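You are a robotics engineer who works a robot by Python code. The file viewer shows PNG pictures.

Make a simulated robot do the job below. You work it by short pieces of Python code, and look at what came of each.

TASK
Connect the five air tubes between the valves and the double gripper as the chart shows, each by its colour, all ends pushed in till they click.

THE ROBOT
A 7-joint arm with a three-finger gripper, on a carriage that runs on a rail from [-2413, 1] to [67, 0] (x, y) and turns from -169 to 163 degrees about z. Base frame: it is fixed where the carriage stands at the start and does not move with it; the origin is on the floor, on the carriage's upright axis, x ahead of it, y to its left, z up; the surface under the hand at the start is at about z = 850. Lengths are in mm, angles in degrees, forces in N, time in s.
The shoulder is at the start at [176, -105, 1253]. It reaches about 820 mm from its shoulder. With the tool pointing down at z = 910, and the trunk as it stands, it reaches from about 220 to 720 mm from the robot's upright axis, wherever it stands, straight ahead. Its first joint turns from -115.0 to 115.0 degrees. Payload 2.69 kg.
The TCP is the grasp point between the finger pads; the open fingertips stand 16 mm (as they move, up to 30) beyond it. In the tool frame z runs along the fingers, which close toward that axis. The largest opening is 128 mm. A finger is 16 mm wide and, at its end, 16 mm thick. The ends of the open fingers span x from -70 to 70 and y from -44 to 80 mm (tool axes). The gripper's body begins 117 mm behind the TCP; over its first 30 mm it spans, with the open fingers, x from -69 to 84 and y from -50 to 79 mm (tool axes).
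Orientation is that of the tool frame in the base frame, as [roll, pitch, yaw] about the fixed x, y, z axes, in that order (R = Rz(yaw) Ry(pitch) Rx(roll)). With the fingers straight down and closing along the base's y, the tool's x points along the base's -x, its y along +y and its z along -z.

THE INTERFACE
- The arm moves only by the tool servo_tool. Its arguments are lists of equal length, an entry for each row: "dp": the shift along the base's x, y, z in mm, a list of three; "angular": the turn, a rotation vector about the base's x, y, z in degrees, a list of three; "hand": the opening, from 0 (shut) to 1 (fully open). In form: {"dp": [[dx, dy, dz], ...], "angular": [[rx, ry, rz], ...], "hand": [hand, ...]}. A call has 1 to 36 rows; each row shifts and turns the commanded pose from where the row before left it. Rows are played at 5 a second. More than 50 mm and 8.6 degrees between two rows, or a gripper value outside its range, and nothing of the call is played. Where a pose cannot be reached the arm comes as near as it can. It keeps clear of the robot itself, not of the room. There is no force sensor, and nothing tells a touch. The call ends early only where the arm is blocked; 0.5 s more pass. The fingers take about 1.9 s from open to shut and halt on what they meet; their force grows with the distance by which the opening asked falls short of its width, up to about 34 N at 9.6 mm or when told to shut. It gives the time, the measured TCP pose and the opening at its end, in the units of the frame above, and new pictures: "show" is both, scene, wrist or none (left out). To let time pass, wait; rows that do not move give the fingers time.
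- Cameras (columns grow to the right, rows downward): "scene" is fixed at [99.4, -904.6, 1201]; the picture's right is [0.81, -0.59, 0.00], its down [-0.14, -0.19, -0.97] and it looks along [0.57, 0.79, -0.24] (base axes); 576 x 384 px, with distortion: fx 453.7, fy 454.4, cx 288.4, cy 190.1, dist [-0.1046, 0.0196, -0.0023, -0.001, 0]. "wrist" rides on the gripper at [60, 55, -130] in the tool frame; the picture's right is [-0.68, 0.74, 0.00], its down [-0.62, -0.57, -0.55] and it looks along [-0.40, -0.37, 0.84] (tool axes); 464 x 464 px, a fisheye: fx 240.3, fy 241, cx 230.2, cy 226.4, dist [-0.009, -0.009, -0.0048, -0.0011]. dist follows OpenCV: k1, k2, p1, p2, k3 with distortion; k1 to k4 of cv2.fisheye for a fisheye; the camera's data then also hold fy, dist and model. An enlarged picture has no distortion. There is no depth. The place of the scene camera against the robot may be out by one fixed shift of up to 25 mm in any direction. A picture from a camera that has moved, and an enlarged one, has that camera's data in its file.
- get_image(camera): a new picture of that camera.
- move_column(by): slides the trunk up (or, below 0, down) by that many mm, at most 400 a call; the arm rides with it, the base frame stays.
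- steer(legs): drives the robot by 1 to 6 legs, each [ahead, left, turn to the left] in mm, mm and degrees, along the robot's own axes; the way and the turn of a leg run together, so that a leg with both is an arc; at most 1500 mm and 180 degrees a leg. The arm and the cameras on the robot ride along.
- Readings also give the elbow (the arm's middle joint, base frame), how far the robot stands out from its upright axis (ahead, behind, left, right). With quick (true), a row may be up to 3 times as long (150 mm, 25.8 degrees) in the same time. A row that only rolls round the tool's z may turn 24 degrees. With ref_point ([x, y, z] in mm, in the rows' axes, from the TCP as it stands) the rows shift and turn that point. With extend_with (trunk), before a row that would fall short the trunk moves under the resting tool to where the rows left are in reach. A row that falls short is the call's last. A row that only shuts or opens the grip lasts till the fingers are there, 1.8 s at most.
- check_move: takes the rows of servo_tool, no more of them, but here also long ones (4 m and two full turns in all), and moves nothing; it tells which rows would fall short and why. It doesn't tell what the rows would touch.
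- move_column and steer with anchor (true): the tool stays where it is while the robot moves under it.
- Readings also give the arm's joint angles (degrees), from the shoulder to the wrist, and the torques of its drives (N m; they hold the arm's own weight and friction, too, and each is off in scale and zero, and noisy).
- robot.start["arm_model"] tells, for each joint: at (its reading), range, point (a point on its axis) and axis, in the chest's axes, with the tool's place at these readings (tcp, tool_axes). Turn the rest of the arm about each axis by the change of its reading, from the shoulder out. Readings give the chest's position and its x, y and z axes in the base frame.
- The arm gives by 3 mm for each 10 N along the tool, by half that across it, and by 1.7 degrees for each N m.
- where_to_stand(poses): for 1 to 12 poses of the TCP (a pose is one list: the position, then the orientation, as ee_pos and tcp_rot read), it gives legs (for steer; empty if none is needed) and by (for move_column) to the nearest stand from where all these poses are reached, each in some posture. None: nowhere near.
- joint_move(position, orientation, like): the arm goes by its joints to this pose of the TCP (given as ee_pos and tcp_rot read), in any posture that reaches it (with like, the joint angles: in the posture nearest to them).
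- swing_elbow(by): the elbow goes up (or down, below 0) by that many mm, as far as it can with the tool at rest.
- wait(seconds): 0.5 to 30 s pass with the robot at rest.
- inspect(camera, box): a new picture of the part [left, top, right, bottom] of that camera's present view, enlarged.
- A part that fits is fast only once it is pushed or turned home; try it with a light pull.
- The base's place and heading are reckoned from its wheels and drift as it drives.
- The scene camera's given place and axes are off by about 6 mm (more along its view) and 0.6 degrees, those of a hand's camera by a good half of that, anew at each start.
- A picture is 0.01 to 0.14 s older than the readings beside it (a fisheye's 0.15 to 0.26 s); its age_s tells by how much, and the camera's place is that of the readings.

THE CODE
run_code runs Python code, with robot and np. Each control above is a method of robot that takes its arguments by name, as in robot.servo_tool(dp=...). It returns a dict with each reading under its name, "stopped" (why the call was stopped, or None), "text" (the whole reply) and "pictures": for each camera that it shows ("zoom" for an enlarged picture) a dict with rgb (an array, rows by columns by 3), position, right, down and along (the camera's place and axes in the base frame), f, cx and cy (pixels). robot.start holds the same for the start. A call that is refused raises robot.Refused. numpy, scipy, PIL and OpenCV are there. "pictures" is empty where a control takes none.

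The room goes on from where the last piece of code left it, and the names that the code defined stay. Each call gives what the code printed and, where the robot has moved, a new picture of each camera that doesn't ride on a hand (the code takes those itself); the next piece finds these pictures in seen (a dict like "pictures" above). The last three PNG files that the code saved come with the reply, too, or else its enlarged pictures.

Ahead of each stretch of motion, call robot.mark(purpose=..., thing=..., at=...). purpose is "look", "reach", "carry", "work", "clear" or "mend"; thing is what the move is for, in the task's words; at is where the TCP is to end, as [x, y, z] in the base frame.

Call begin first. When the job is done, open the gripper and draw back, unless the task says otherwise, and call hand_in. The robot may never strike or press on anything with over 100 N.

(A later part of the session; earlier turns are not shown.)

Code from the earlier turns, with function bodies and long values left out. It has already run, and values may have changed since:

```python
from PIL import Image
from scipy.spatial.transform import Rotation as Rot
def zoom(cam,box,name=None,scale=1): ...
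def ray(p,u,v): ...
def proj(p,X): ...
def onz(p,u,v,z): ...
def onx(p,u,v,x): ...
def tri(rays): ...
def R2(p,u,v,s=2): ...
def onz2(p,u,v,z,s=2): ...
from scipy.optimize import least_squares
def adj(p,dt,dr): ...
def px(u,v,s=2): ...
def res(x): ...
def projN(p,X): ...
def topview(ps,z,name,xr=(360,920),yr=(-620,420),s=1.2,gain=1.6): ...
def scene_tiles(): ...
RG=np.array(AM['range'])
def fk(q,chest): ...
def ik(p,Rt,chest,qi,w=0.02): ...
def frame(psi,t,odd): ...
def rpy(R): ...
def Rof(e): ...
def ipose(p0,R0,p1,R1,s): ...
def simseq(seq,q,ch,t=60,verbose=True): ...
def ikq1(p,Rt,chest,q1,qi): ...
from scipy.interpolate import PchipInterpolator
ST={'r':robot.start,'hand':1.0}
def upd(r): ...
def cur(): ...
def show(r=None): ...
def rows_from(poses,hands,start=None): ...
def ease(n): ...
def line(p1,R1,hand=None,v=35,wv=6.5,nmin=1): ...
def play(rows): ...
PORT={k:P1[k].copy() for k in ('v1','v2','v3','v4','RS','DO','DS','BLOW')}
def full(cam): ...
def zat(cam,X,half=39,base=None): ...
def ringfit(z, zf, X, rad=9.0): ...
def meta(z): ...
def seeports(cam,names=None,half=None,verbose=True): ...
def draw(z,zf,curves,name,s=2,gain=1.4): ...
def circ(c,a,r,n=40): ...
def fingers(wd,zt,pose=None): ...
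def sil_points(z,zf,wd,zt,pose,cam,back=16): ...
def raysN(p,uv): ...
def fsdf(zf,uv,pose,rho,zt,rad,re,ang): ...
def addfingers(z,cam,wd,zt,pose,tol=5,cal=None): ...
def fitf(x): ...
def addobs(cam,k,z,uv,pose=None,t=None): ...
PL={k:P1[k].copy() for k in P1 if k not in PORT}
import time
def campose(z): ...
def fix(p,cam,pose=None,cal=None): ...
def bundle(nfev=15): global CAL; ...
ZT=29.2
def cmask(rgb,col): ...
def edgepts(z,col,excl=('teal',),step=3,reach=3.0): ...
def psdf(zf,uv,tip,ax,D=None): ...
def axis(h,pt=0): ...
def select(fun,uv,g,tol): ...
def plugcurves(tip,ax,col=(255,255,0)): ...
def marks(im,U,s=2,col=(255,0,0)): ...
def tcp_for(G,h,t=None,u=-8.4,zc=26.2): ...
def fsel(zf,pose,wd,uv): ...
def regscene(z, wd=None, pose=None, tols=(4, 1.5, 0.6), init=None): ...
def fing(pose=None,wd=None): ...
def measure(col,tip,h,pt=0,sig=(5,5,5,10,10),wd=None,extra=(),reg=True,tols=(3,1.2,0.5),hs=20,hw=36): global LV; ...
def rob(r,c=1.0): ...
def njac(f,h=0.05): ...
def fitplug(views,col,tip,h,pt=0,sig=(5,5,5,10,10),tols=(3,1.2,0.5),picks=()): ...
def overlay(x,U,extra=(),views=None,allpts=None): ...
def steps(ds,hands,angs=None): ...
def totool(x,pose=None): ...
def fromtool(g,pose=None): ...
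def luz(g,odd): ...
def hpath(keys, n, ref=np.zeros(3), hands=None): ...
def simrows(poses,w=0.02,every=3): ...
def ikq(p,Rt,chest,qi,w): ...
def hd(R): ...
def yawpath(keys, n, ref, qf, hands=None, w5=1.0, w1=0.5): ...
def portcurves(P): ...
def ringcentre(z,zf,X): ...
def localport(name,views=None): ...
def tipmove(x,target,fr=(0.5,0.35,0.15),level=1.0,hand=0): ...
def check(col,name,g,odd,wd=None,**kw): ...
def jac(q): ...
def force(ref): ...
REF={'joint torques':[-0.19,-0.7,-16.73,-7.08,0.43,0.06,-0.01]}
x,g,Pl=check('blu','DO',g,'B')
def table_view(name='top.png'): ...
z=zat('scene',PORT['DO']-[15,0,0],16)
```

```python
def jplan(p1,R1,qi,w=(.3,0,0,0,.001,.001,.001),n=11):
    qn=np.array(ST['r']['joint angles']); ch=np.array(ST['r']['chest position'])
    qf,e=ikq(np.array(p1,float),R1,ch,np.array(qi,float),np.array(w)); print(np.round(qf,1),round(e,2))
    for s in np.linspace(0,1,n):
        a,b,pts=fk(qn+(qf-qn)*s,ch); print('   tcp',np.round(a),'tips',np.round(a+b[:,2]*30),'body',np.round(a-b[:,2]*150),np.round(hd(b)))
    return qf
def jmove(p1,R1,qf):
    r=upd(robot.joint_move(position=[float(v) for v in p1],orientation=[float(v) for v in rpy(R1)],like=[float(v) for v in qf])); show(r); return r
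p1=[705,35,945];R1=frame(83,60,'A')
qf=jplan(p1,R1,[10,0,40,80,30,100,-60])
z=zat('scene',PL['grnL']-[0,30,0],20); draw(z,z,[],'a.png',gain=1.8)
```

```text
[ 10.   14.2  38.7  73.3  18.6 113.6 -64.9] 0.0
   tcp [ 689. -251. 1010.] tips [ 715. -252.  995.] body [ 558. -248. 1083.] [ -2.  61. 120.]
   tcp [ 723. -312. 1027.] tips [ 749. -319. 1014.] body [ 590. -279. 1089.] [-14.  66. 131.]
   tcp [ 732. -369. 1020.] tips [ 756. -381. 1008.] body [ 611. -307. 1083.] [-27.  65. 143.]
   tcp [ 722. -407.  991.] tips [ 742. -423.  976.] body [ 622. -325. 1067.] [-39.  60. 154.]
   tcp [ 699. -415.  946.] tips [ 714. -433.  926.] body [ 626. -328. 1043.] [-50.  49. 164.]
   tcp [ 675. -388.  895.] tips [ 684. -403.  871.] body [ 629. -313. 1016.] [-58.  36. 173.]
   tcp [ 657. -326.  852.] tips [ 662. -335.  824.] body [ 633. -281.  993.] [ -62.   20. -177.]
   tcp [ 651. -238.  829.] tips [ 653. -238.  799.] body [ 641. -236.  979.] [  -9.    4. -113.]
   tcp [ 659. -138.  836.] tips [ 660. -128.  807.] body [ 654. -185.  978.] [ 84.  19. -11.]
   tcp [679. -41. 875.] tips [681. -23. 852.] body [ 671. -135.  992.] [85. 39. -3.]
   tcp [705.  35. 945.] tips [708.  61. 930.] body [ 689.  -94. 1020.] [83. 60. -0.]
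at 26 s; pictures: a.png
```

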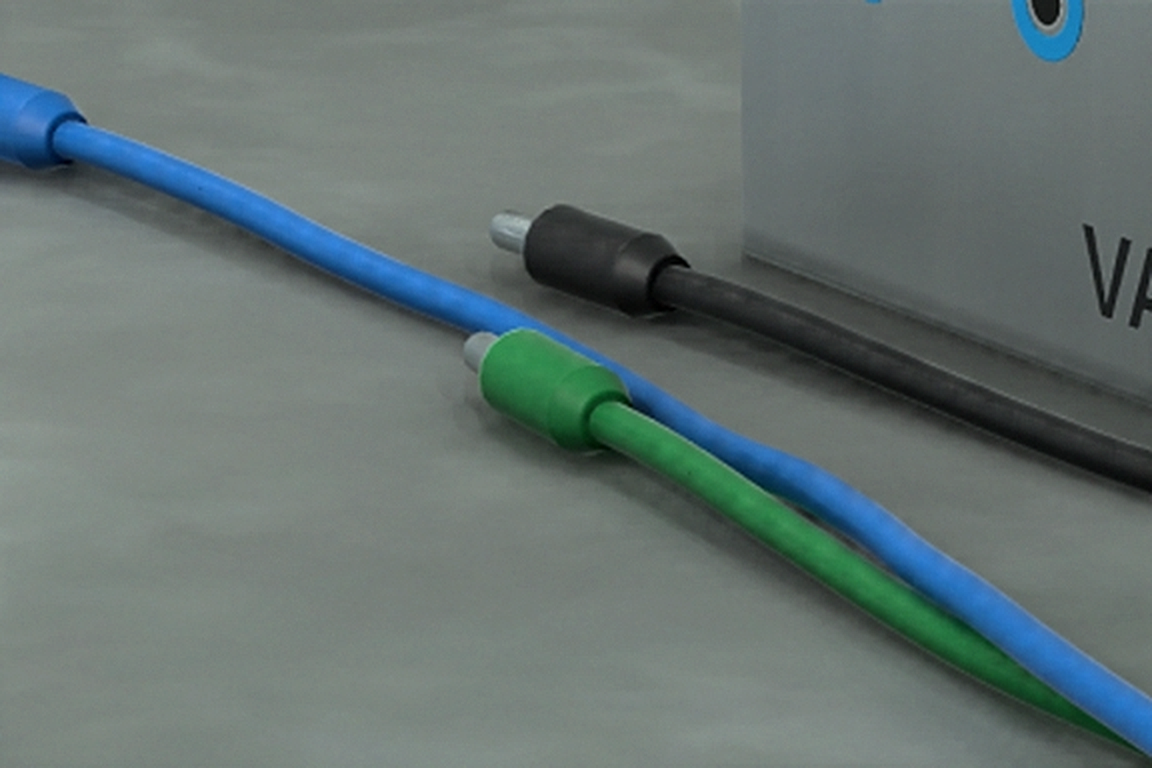

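```python
RGs=RG.copy()
def fam(pp,R1,q1,q5,q6,q7):
    ch=np.array(ST['r']['chest position'])
    def f(r):
        a,b,_=fk(np.r_[q1,r],ch); return np.concatenate([a-pp,200*Rot.from_matrix(b@R1.T).as_rotvec()])
    s=least_squares(f,[-q1,35,85,q5,q6,q7]); return np.r_[q1,s.x],np.linalg.norm(s.fun)
for nm,pp,psi,q6 in [('grnL',[715,58,878],84,-100),('blkL',[760,115,878],70,-85),('bluL',[738,230,878],82,-90),('yelL',[555,220,878],86,-80),('redL',[515,140,878],85,-80),('v5',[767,-61,927],0,10),('v4',[767,-16,927],0,10),('v3',[767,29,927],0,20),('v2',[767,73,927],0,20),('v1',[767,118,927],0,30)]:
    print(nm)
    for q1 in (0,30,60,85,105):
        q,e=fam(np.array(pp,float),frame(psi,60,'A'),q1,-90,q6,-165)
        if e<0.5: print('   ',np.round(q))
```

```text
grnL
    [   0.   24.   46.   75.  -91. -107. -182.]
    [  30.  -16.   45.   78.  -90.  -96. -183.]
    [  60.  -54.   57.   53.  -90.  -95. -169.]
blkL
    [   0.   16.   39.   89.  -89.  -81. -190.]
    [  30.  -25.   41.   87.  -87.  -72. -189.]
    [  60.  -63.   53.   62.  -92.  -69. -173.]
bluL
    [   0.    1.   42.   85.  -89.  -80. -188.]
    [  30.  -39.   47.   75.  -90.  -73. -181.]
    [  60.  -74.   72.   21.  -97.  -83. -147.]
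yelL
    [   0.    5.   16.  134.  -85.  -76. -216.]
    [  30.  -41.   20.  128.  -77.  -67. -214.]
    [  60.  -79.   30.  108.  -79.  -63. -203.]
    [  85. -104.   41.   86.  -86.  -65. -189.]
    [ 105. -121.   52.   63.  -92.  -72. -174.]
redL
    [   0.   25.   13.  140.  -97.  -86. -218.]
    [  30.  -24.   13.  140.  -84.  -75. -218.]
    [  60.  -67.   21.  125.  -80.  -69. -212.]
    [  85.  -94.   31.  106.  -83.  -70. -201.]
    [ 105. -112.   40.   89.  -87.  -74. -190.]
v5
    [   0.   14.    7.  131.  -29.  -25. -237.]
    [  30.  -34.   10.  128. -174.   20. -104.]
    [  60.  -73.   20.  111. -137.   18. -134.]
    [  85.  -99.   32.   90. -100.   14. -170.]
    [ 105. -117.   43.   69.  -54.   15. -218.]
v4
    [   0.    4.    6.  133. -196.   22.  -88.]
    [  30.  -43.   11.  126. -150.   23. -123.]
    [  60.  -80.   23.  107. -288.  -22.   41.]
    [  85. -105.   35.   85.  -90.   20. -180.]
    [ 105. -122.   46.   63.  -58.   22. -216.]
v3
    [   0.   -7.    6.  132. -168.   22. -109.]
    [  30.  -52.   13.  123. -132.   27. -138.]
    [  60.  -87.   26.  102. -107.   27. -161.]
    [  85. -111.   38.   78.  -82.   26. -189.]
    [ 105. -127.   50.   55.  -57.   29. -219.]
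v2
    [   0.  -17.    8.  130. -146.   26. -127.]
    [  30.  -60.   16.  118. -119.   32. -149.]
    [  60.  -93.   30.   95.  -98.   33. -171.]
    [  85. -116.   43.   69.  -76.   33. -197.]
    [ 105. -132.   57.   41.  -55.   39. -226.]
v1
    [   0.  -26.   10.  126. -129.   30. -140.]
    [  30.  -66.   20.  111. -109.   36. -158.]
    [  60.  -98.   35.   86.  -90.   38. -180.]
    [  85. -120.   50.   56.  -71.   41. -206.]
at 26 s; pictures: none, as the robot has not moved
```

```python
def wristpath(qf,vias,p1,R1,n,hands=None,w1=0.3,prof=None):
    q=np.array(ST['r']['joint angles']); qs=q.copy(); ch=np.array(ST['r']['chest position']); p,R=cur()
    a0,b0,_=fk(q,ch); off=p-a0; K=np.array([p]+list(vias)+[p1],float); f=PchipInterpolator(np.linspace(0,1,len(K)),K); out=[]
    S=np.linspace(0,1,81)[1:]
    for s in S:
        qd=qs+(qf-qs)*s; X=f(s)-off*(1-s)
        g_=lambda y:np.r_[fk(np.r_[y,qd[4:]],ch)[0]-X,w1*(y[0]-qd[0])]
        q=np.r_[least_squares(g_,q[:4]).x,qd[4:]]; a,b,_=fk(q,ch); out.append((a+off*(1-s),b,q.copy()))
    out=[(p,R,qs)]+out[:-1]+[(np.array(p1,float),R1,qf)]
    L=np.r_[0,np.cumsum([max(np.linalg.norm(b[0]-a[0])/50,np.degrees(Rot.from_matrix(b[1]@a[1].T).magnitude())/8.6) for a,b in zip(out,out[1:])])]
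    u=np.arange(1,n+1)/n; u=0.85*u+0.15*(3*u*u-2*u**3); poses=[]
    for s in u*L[-1]:
        i=min(np.searchsorted(L,s-1e-9),len(L)-1); poses.append(ipose(*out[i-1][:2],*out[i][:2],(s-L[i-1])/(L[i]-L[i-1])))
    for a,b,q in out[::8]: print(np.round(q),'tips',np.round(a+b[:,2]*30),'body',np.round(a-b[:,2]*150),np.round(hd(b)))
    rows=rows_from(poses,hands if hands is not None else [ST['hand']]*n)
    print('len',L[-1].round(1),'max step',np.linalg.norm(rows['dp'],axis=1).max().round(1),np.linalg.norm(rows['angular'],axis=1).max().round(1))
    return rows,poses
p1=[712,40,925]
qf,e=ikq(np.array(p1,float),R1,np.array(ST['r']['chest position']),np.array([35,-20,40,80,30,100,-60.]),np.array([.3,0,0,0,.001,.001,.001])); print(qf,e)
rows,poses=wristpath(qf,[[670,-280,1020],[630,-225,985],[650,-95,955]],p1,R1,30,hands=[0.22]*30)
print(robot.check_move(**rows)['text']); simrows(poses,every=3)
```

```text
[ 35.   -20.59  41.85  72.19  28.25 101.41 -55.89] 2.7107450588333745e-06
[  87.  -71.   13.  102. -110.  -16.  -39.] tips [ 715. -252.  994.] body [ 558. -248. 1082.] [ -2.  61. 120.]
[ 81. -68.   8. 108. -96.  -4. -40.] tips [ 710. -277. 1004.] body [ 552. -248. 1085.] [-10.  63. 133.]
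[ 76. -66.   4. 112. -82.   8. -42.] tips [ 700. -287. 1006.] body [ 548. -238. 1089.] [-18.  63. 146.]
[ 71. -65.   1. 113. -68.  20. -44.] tips [ 686. -287. 1002.] body [ 545. -224. 1094.] [-24.  59. 159.]
[ 66. -64.  -2. 113. -55.  31. -46.] tips [ 663. -266.  984.] body [ 536. -201. 1094.] [-27.  52. 173.]
[ 61. -60.  -2. 109. -41.  43. -47.] tips [ 648. -234.  963.] body [ 539. -179. 1095.] [ -27.   43. -170.]
[ 56. -55.   2. 101. -27.  55. -49.] tips [ 650. -186.  947.] body [ 557. -156. 1099.] [ -18.   33. -148.]
[ 50. -48.   7.  92. -13.  66. -51.] tips [ 656. -122.  934.] body [ 582. -131. 1097.] [   7.   25. -111.]
[ 45. -38.  15.  85.   1.  78. -52.] tips [667. -59. 922.] body [ 613. -116. 1084.] [ 46.  26. -60.]
[ 40. -28.  26.  78.  14.  90. -54.] tips [687.   4. 914.] body [ 653. -106. 1053.] [ 73.  39. -22.]
[ 35. -21.  42.  72.  28. 101. -56.] tips [715.  66. 910.] body [ 696.  -89. 1000.] [83. 60. -0.]
len 23.7 max step 21.5 7.3
every row is in reach
2 [  85.  -71.   10.  106. -104.   -4.  -33.] 0.0
5 [ 70. -58.   2. 115. -87.   7. -37.] 0.0
8 [ 66. -60.  -1. 115. -65.  21. -44.] 0.0
11 [ 63. -62.  -2. 112. -48.  37. -46.] 0.0
14 [ 60. -60.   1. 103. -33.  50. -47.] 0.0
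17 [ 57. -56.   7.  92. -18.  64. -49.] 0.0
20 [ 55. -51.  15.  82.  -5.  75. -49.] 0.0
23 [ 53. -46.  25.  75.   7.  85. -49.] 0.0
26 [ 50. -41.  35.  69.  19.  93. -50.] 0.0
29 [ 47. -37.  46.  64.  30. 100. -50.] 0.0
at 26 s; pictures: scene
```

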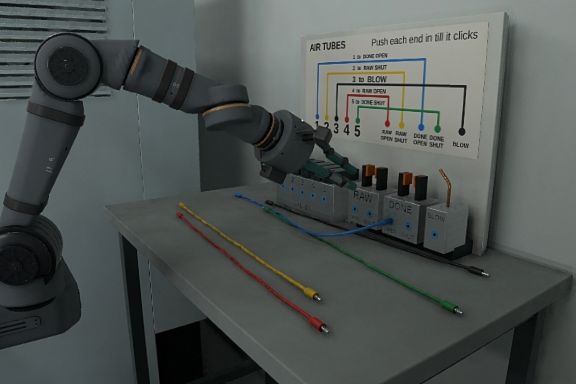

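```python
tip=PL['grnL'].copy(); h=84
tg=tcp_for(tip-axis(h)*33+[0,0,1],h); p1=tg+[0,-2,15]; R1=frame(h,60,'A'); print(tg)
qf,e=ikq(p1,R1,np.array(ST['r']['chest position']),np.array([40,-20,40,80,30,100,-60.]),np.array([.3,0,0,0,.001,.001,.001])); print(qf,e)
rows,poses=wristpath(qf,[[670,-280,1020],[632,-222,988],[662,-85,955]],p1,R1,30,hands=[0.22]*30)
ck=robot.check_move(**rows)['text']; print(ck)
if 'every row' in ck:
    robot.mark(purpose='reach',thing='green tube, valve end',at=[float(v) for v in tg])
    play(rows); time.sleep(0.35)
    x=measure('grn',tip,h,0,sig=(5,8,5,10,0.3),tols=(6,3,1.2,0.5),hw=45)
```

```text
[727.2   58.96 878.06]
[ 40.   -29.7   49.05  65.78  31.15  97.59 -53.47] 3.2776480869598136e-06
[  87.  -71.   13.  102. -110.  -16.  -39.] tips [ 715. -252.  994.] body [ 558. -248. 1082.] [ -2.  61. 120.]
[ 82. -68.   8. 108. -96.  -4. -40.] tips [ 710. -277. 1004.] body [ 552. -249. 1085.] [-10.  63. 134.]
[ 77. -67.   5. 111. -82.   7. -42.] tips [ 700. -287. 1006.] body [ 548. -240. 1089.] [-17.  63. 147.]
[ 73. -66.   2. 112. -68.  18. -43.] tips [ 687. -287. 1003.] body [ 544. -226. 1094.] [-23.  60. 161.]
[ 68. -65.  -1. 112. -53.  30. -45.] tips [ 664. -264.  986.] body [ 535. -202. 1095.] [-26.  53. 176.]
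[ 63. -63.  -1. 108. -39.  41. -46.] tips [ 651. -231.  966.] body [ 537. -179. 1096.] [ -24.   44. -167.]
[ 59. -58.   2. 100. -25.  52. -48.] tips [ 655. -180.  951.] body [ 557. -154. 1100.] [ -15.   34. -144.]
[ 54. -52.   9.  91. -11.  64. -49.] tips [ 667. -112.  936.] body [ 587. -126. 1097.] [   9.   27. -108.]
[ 49. -44.  18.  82.   3.  75. -50.] tips [681. -47. 919.] body [ 623. -107. 1078.] [ 46.  28. -61.]
[ 45. -36.  31.  75.  17.  86. -52.] tips [702.  18. 899.] body [ 667.  -93. 1036.] [ 73.  40. -23.]
[ 40. -30.  49.  66.  31.  98. -53.] tips [730.  83. 878.] body [714. -72. 968.] [84. 60.  0.]
len 23.8 max step 23.2 7.3
every row is in reach
t 32.2 stop None pos [729.9, 57.8, 894.4] rot [120.0, -0.1, 174.2] w 28.2 
  q [40.9, -31.0, 49.8, 63.8, 30.8, 98.2, -52.5] tq [-0.34, -1.35, -16.4, -5.27, 1.74, 1.16, 0.04] chest [62.7, 0.2, 937.9]
scene shift [-0.79 -0.62] n 113 rms 0.24
plug [734.55 111.29 856.    82.3   -0.02] sd [0.26 0.21 0.24 0.46 0.29] n [28, 67] rms 0.14
at 32 s; pictures: scene, a.png, b.png
```

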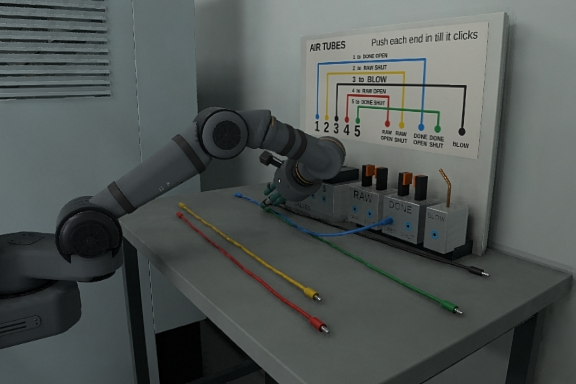

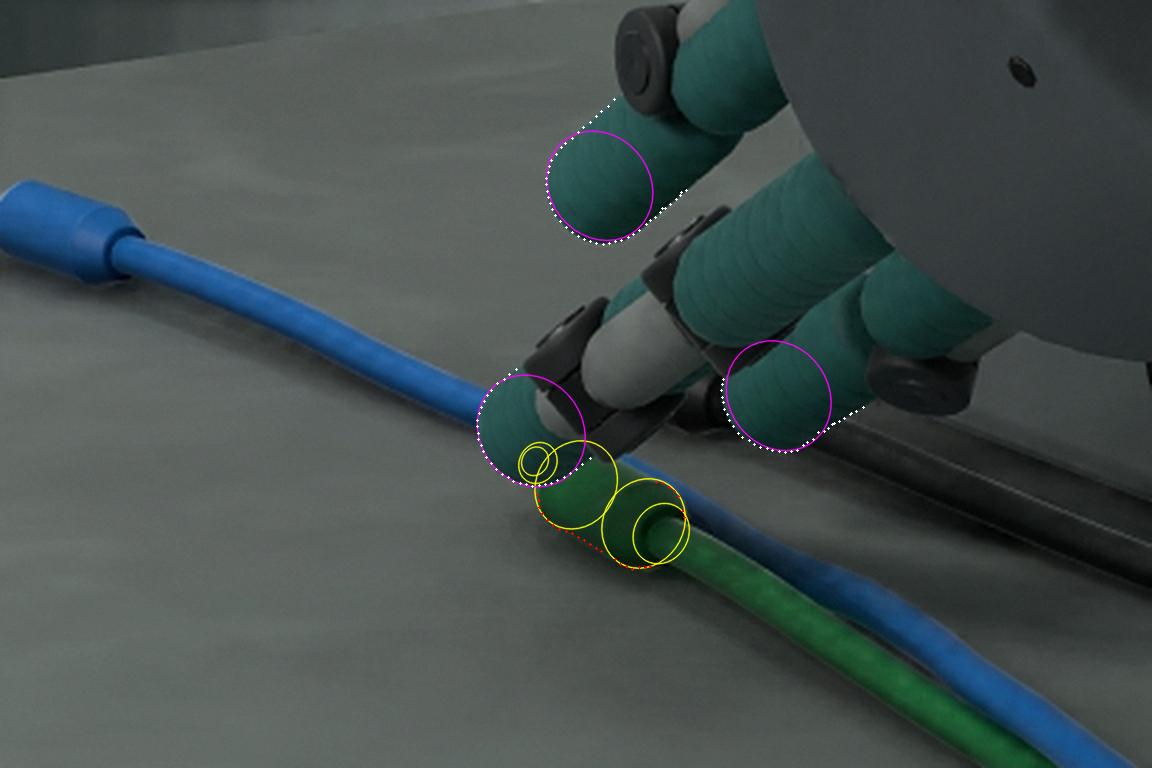

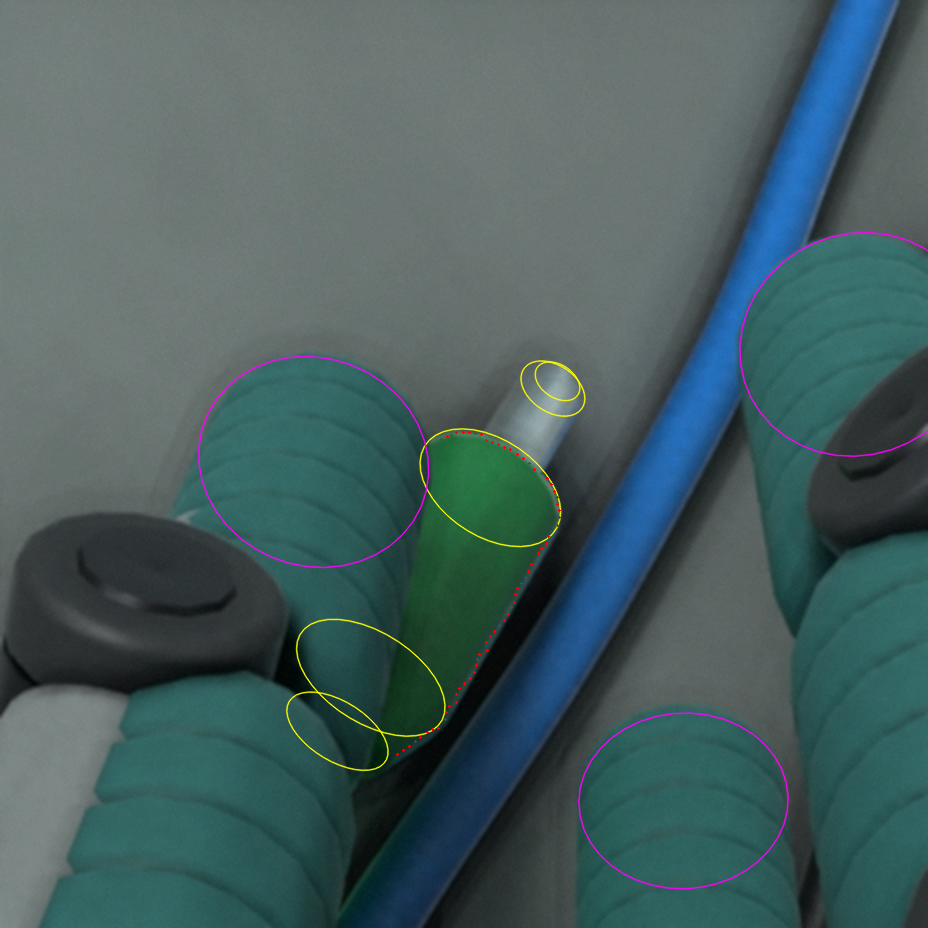

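```python
def curve3d(v1,c1,v2,c2,s=2):
    # for each pixel of c1, the point of its ray that falls on polyline c2 in the other view
    out=[]; c2=np.array([px(*c,s) for c in c2])
    for uv in c1:
        o,d=ray(v1,*px(*uv,s)); zs=np.arange(845,935,0.1); X=o+d*((zs-o[2])/d[2])[:,None]; u,v=projN(v2,X); Q=np.c_[u,v]
        D=np.full(len(Q),1e9)
        for a,b in zip(c2,c2[1:]):
            t=np.clip((Q-a)@(b-a)/((b-a)@(b-a)),0,1); D=np.minimum(D,np.linalg.norm(Q-a-np.outer(t,b-a),axis=1))
        i=D.argmin(); out.append(X[i]); print(X[i],D[i].round(2))
    return out
curve3d(LV[1][1],[(866,2),(790,200),(712,375),(640,505),(560,640),(480,770),(400,895)],LV[0][1],[(130,252),(250,295),(400,372),(480,408),(625,470),(690,505),(760,548),(850,592),(930,650),(1030,718),(1100,765)])
W_=full('wrist'); Image.fromarray(W_['rgb']).resize((928,928),Image.LANCZOS).save('w1.png')
```

```text
[752.38 183.56 852.2 ] 0.09
[752.78 154.12 851.1 ] 0.01
[751.15 128.24 851.7 ] 0.08
[748.2  109.07 853.  ] 0.08
[745.38  91.39 853.5 ] 0.06
[742.77  75.93 853.7 ] 0.03
[740.27  62.2  853.8 ] 0.07
at 32 s; pictures: w1.png
```

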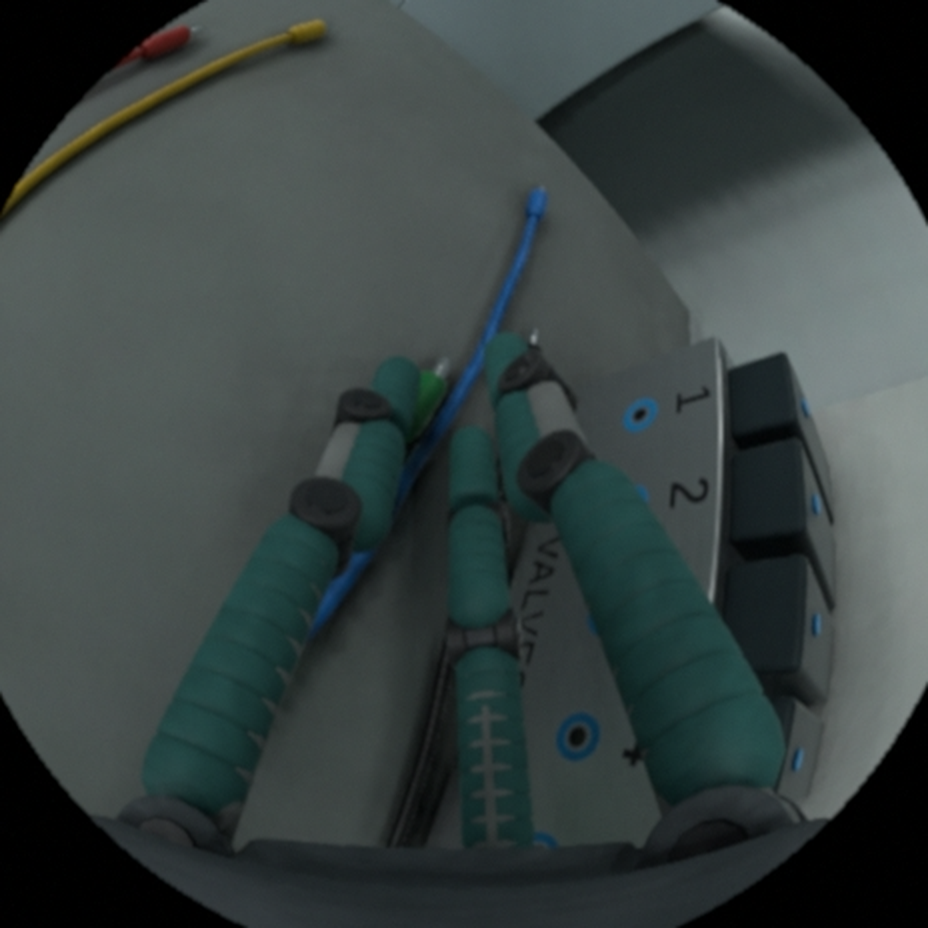

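```python
show(upd(robot.wait(seconds=0.5)))
x=measure('grn',x[:3],x[3],0,sig=(5,8,5,10,0.3),tols=(3,1.2,0.5),hw=45)
```

```text
t 32.7 stop None pos [730.0, 57.8, 894.2] rot [120.1, 0.1, 174.2] w 28.2 
  q [41.0, -31.1, 49.7, 64.0, 30.9, 98.0, -52.5] tq [-0.4, -0.93, -16.68, -5.3, 1.64, 1.18, 0.04] chest [62.9, 0.2, 937.9]
scene shift [-0.51 -1.01] n 108 rms 0.22
plug [734.05 110.03 855.85  82.51  -0.05] sd [0.27 0.22 0.24 0.51 0.28] n [27, 65] rms 0.16
at 33 s; pictures: scene, a.png, b.png
```

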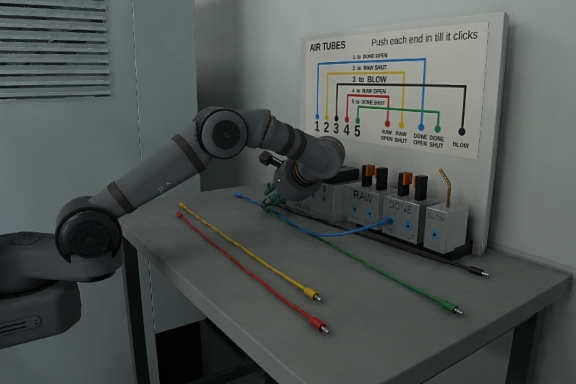

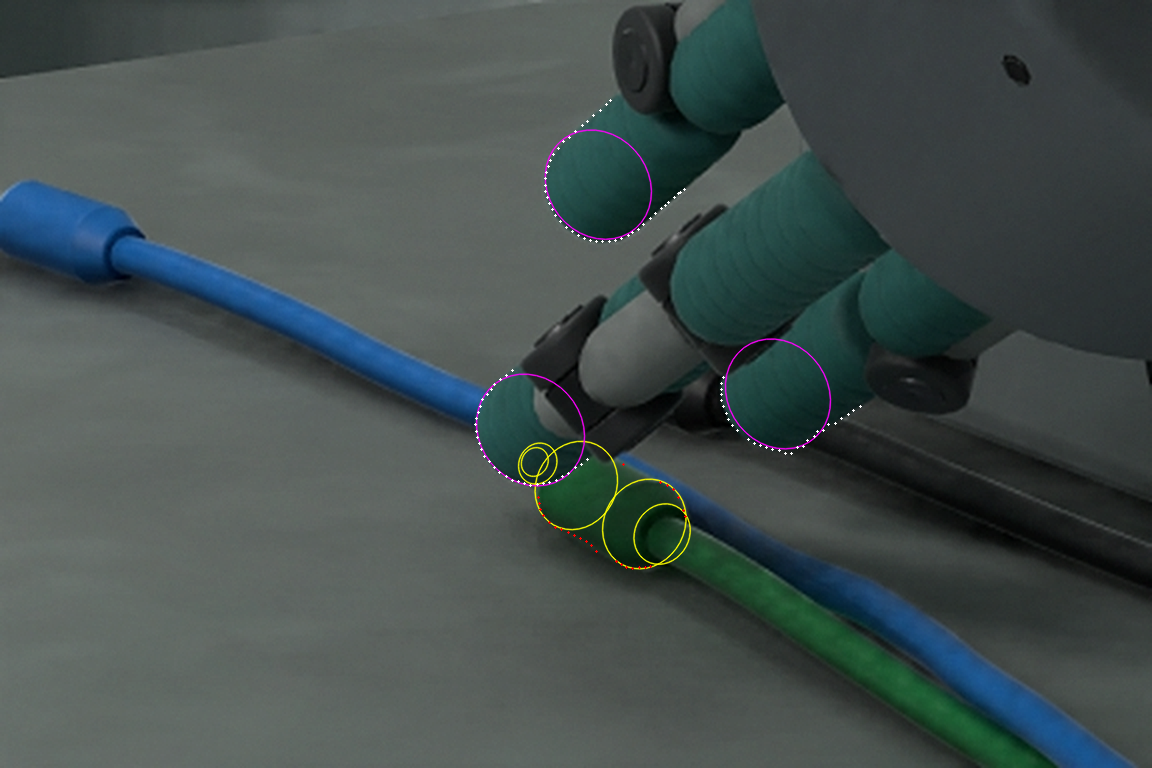

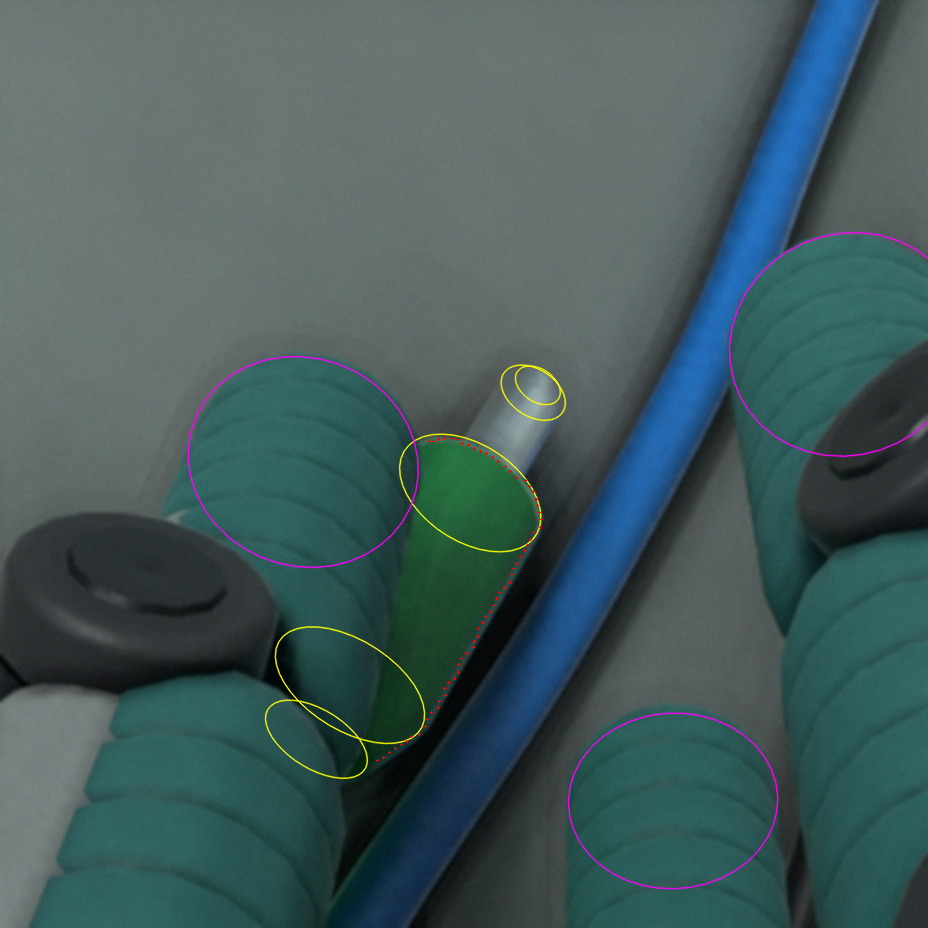

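```python
def pinchpose(x,odd,a=33.5,up=1.0,roll=0,t=60,dh=0):
    ax=axis(x[3]); Rr=Rot.from_rotvec(np.radians(roll)*ax).as_matrix()
    G=x[:3]-ax*a+Rr@np.array([0,0,up]); F=Rr@frame(x[3]+dh,t,'A')
    return G-F@np.array([0,-8.0,26.2]),Rr@frame(x[3]+dh,t,odd)
def lowtips(pose,wd):
    p,R=pose; out=[]
    for a in (90,-30,210):
        c=p+R@np.array([(wd/2+8.1)*np.cos(np.radians(a)),(wd/2+8.1)*np.sin(np.radians(a)),ZT-3]); out.append(np.r_[c,c[2]-5*np.hypot(R[0,2],R[1,2])-3])
    return np.array(out)
def settle(rows,n=2):
    for i in range(n): rows['dp'].append([0.,0.,0.]); rows['angular'].append([0.,0.,0.]); rows['hand'].append(rows['hand'][-1])
    return rows
tg,Rg=pinchpose(x,'A',up=4.7,roll=-14); print(tg,'table',x[2]-6.4); print(lowtips((tg,Rg),15.6)); print(lowtips((tg+[0,0,1.8],Rg),22))
rows=line(tg+[0,0,1.8],Rg,v=5,wv=4); rows['hand']=[0.22,22/128]+[22/128]*(len(rows['hand'])-2)
play(settle(rows))
x=measure('grn',x[:3],x[3],0,sig=(5,5,5,5,0.3),tols=(3,1.2,0.5)); print(lowtips(cur(),ST['r']['gripper_width']),'table',x[2]-6.4)
tg,Rg=pinchpose(x,'A',up=4.7,roll=-14); print('to go',tg-cur()[0])
```

```text
[721.31  59.07 879.85] table 849.453156469003
[[725.15  89.47 880.5  873.12]
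 [715.3   78.74 857.12 849.75]
 [741.79  75.25 863.79 856.41]]
[[724.69  91.14 884.99 877.61]
 [712.86  78.25 856.91 849.54]
 [744.69  74.06 864.91 857.54]]
t 34.2 stop None pos [721.7, 61.0, 882.4] rot [119.9, 14.3, 172.2] w 22.2 
  q [51.5, -44.4, 43.7, 81.1, 47.1, 79.6, -67.2] tq [-0.99, -0.66, -15.46, -5.7, 1.41, 1.17, 0.1] chest [63.3, 0.1, 939.3]
scene shift [-1.16 -0.22] n 54 rms 0.16
plug [739.56 118.23 850.25  84.39   0.12] sd [0.51 0.58 0.57 0.56 0.29] n [7, 94] rms 0.17
[[725.2   93.11 885.87 878.5 ]
 [713.4   80.23 857.57 850.19]
 [745.33  75.86 865.79 858.41]] table 843.8519873606562
to go [ 6.81  5.87 -8.15]
at 34 s; pictures: scene, a.png, b.png
```

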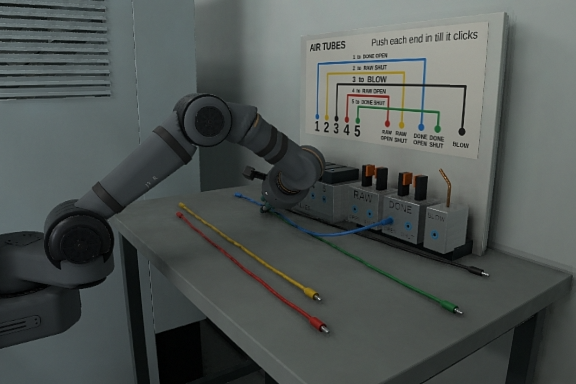

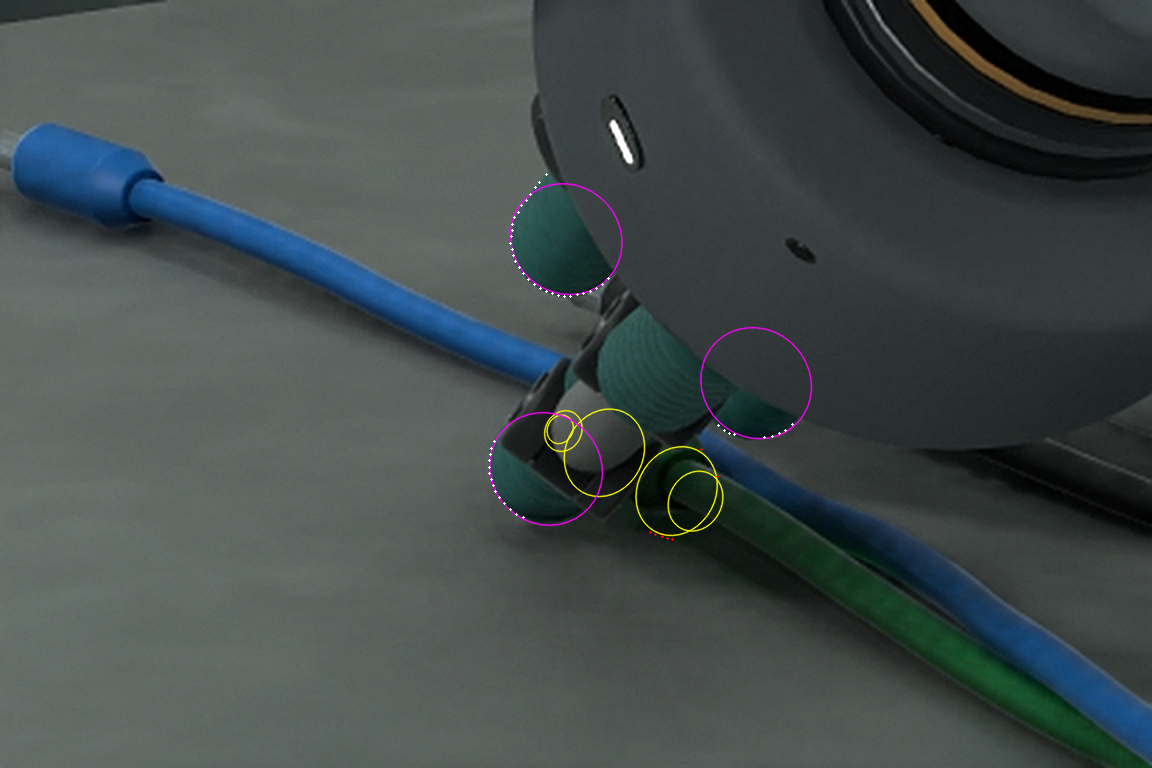

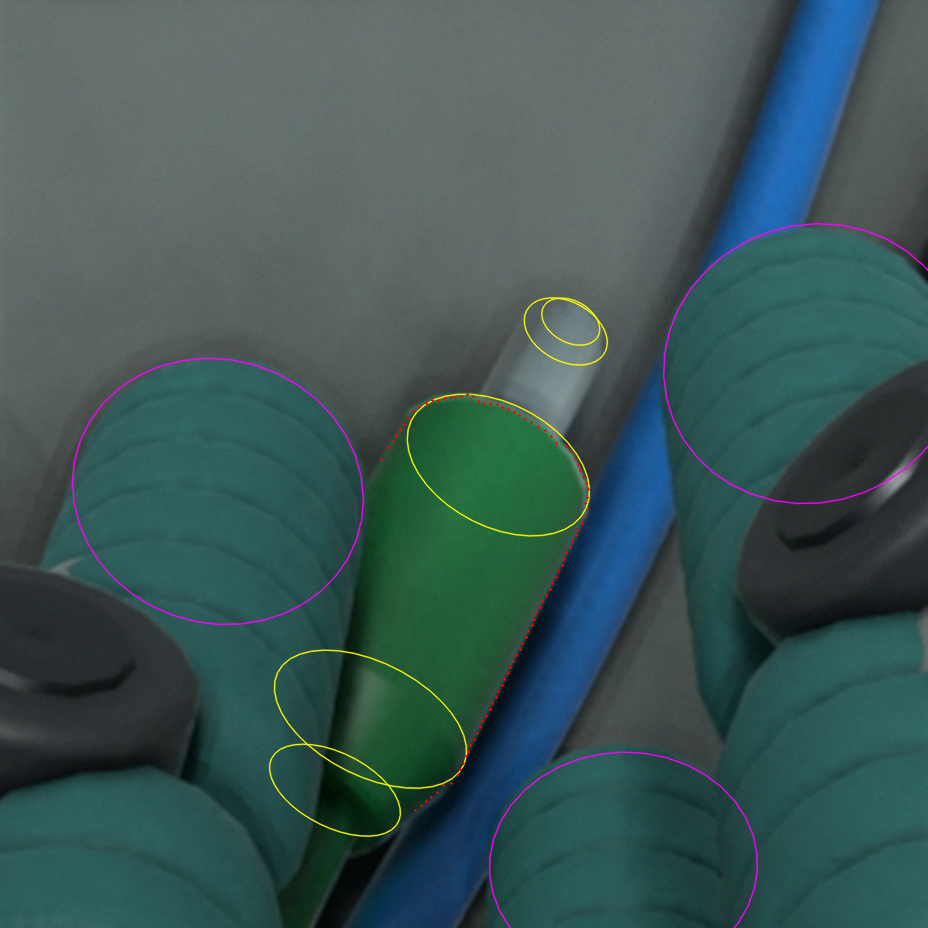

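```python
x,U=fitplug(LV[1:],'grn',[733.6,110.5,856.6],82.5,0,sig=(3,3,0.25,5,0.3)); overlay(x,U,views=LV[1:])
tg,Rg=pinchpose(x,'A',up=4.7,roll=-14); print('to go',tg-cur()[0]); luz(totool(x),'A')
```

```text
plug [734.4  111.82 856.57  82.35  -0.03] sd [0.29 0.3  0.24 0.53 0.29] n [101] rms 0.09
to go [-0.18 -0.11 -1.84]
in hand (l,u,z): tip [ 0.87  3.04 58.32] yaw 0.2 angle to fingers 29.9 at a=33.5 [  0.78 -13.66  29.28]
at 34 s; pictures: a.png
```

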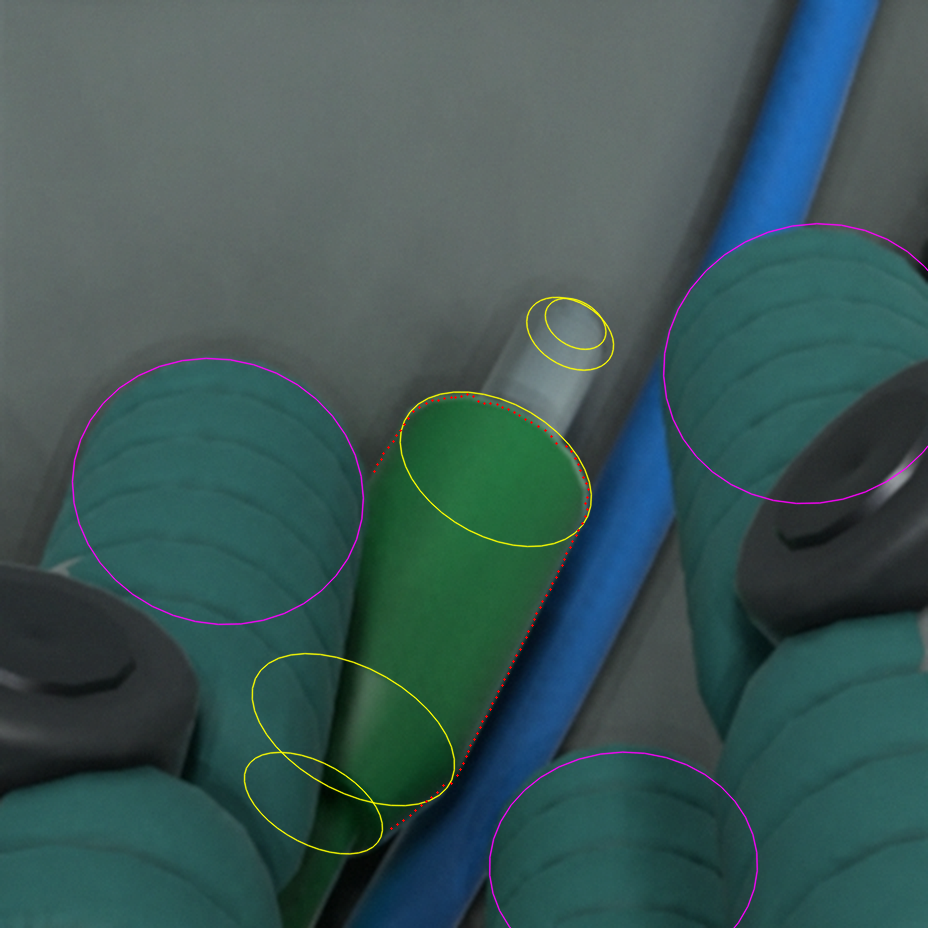

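```python
play(steps([[-0.2,-0.1,-1.5],[0,0,-0.9],[0,0,0]],[22/128,0,0]))
g=totool(x)
robot.mark(purpose='carry',thing='green tube, valve end, to valve 5',at=[745,-61,925])
if 12<ST['r']['gripper_width']<19:
    p,R=cur(); play(settle(line(p+[-14,-4,22],frame(82.4,60,'A'),v=7,wv=4)))
    g=(np.array([0,5.5,59.5]),np.array([0,0.5,0.866])); y=fromtool(g)
    x=measure('grn',y[:3],y[3],y[4],sig=(3,3,3,10,10),wd=ST['r']['gripper_width']-1); g=totool(x); luz(g,'A')
```

```text
t 35.5 stop None pos [722.0, 61.3, 882.4] rot [119.5, 14.3, 172.0] w 2.4 
  q [51.5, -44.4, 43.8, 81.2, 47.6, 79.5, -67.6] tq [-0.78, -1.24, -12.73, -4.08, 0.48, 0.44, 0.04] chest [62.8, -0.1, 939.3]
at 36 s; pictures: scene
```

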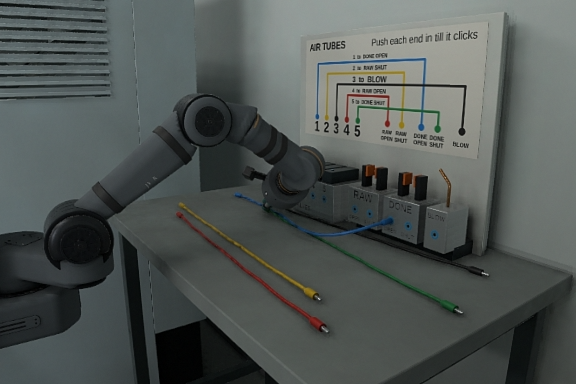

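```python
p,R=cur(); zw=zat('wrist',p+R[:,2]*40,50); zs=zat('scene',p+R[:,2]*30,24)
draw(zw,fix(zw,'wrist'),fing()+plugcurves(x[:3],axis(x[3])),'b.png'); draw(zs,fix(zs,'scene'),fing(),'a.png',gain=1.8)
```

```text
at 36 s; pictures: b.png, a.png
```

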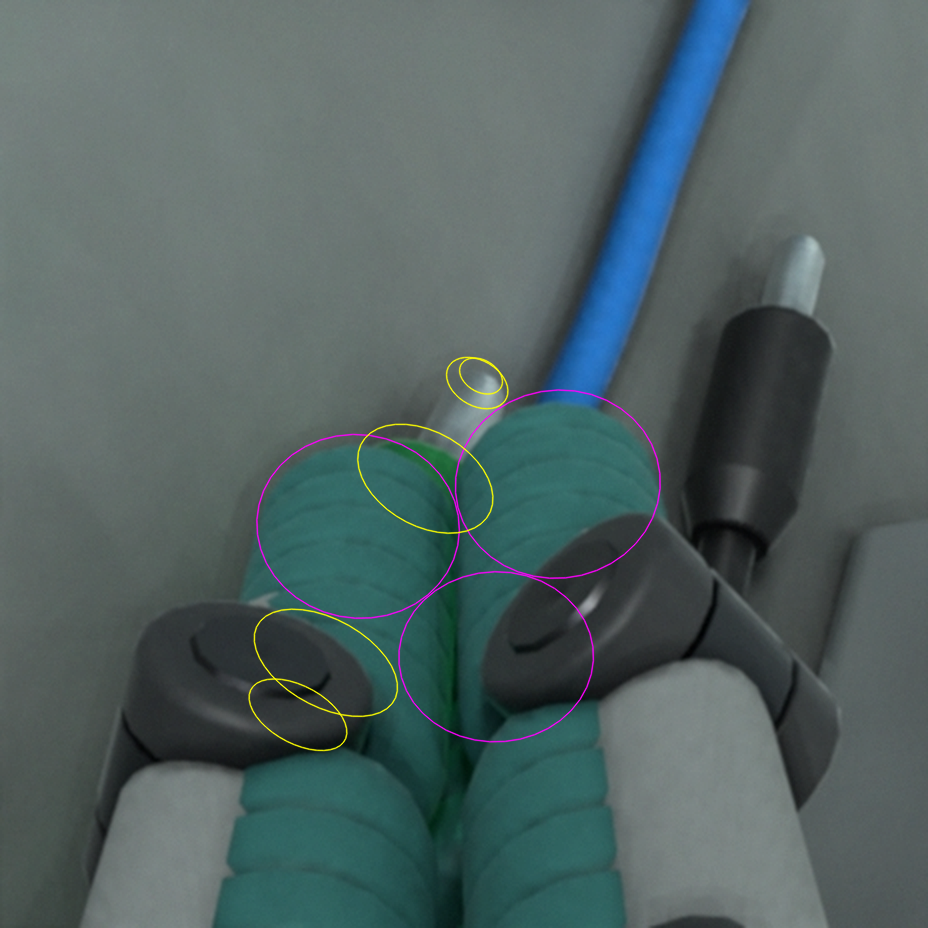

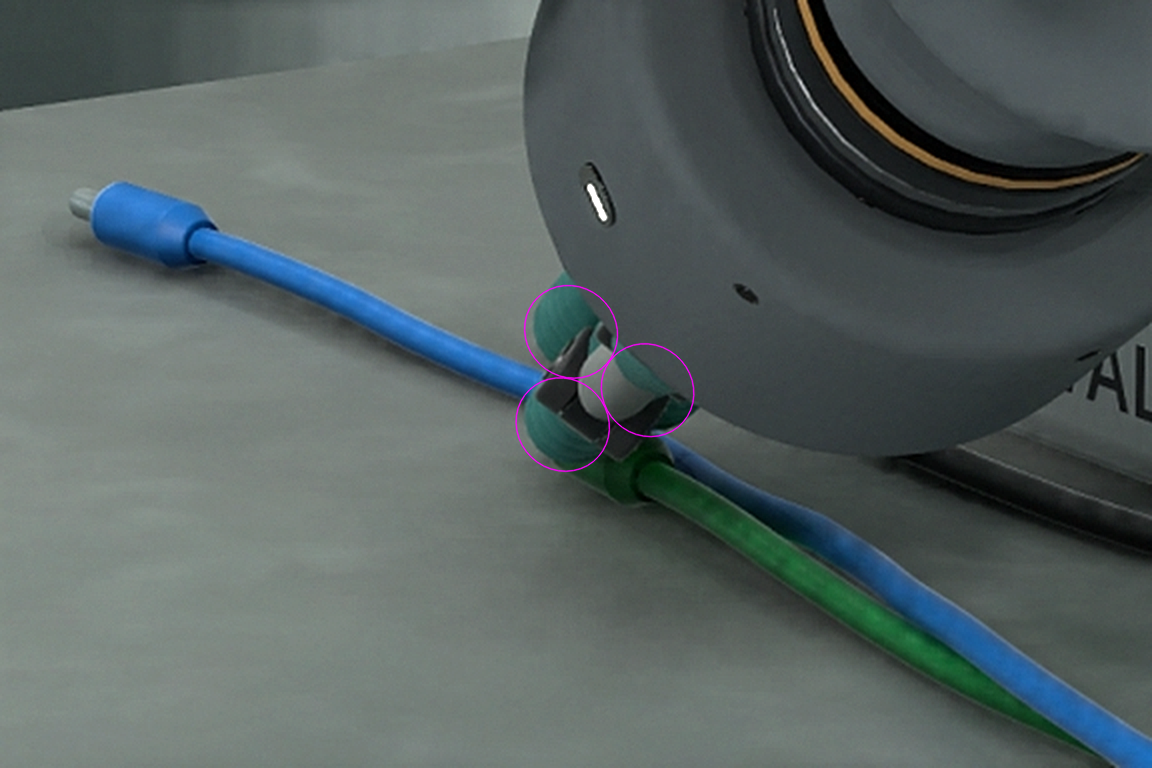

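```python
zs=zat('scene',p+R[:,2]*30,14); zsf,uf=regscene(zs,2.0); zwf=fix(zw,'wrist')
LV=[(zs,zsf),(zw,zwf)]
x2,U=fitplug(LV,'grn',x[:3],x[3],0,sig=(2,2,2,1,0.3),tols=(2.5,1.0,0.5))
overlay(x2,U)
L=lowtips(cur(),2.2); ax=axis(x2[3])
for c in L:
    v=c[:3]-x2[:3]; a=-(v@ax); r=v+a*ax; print('a',a.round(1),'lateral',(r@np.cross([0,0,1],ax)).round(1),'up',r[2].round(1),'dist',np.linalg.norm(r).round(1))
force({'joint torques':[-0.99,-0.66,-15.46,-5.7,1.41,1.17,0.1]})
```

```text
scene shift [-1.36 -1.03] n 66 rms 0.15
plug [734.01 110.57 856.03  81.79   0.03] sd [0.75 0.54 0.39 0.77 0.29] n [28, 10] rms 0.15
a 23.1 lateral 3.7 up 21.6 dist 21.9
a 30.0 lateral 8.5 up 8.0 dist 11.7
a 29.9 lateral -7.0 up 12.0 dist 13.8
push force (N) [-0.5  0.3 -4.4]
at 36 s; pictures: a.png, b.png
```

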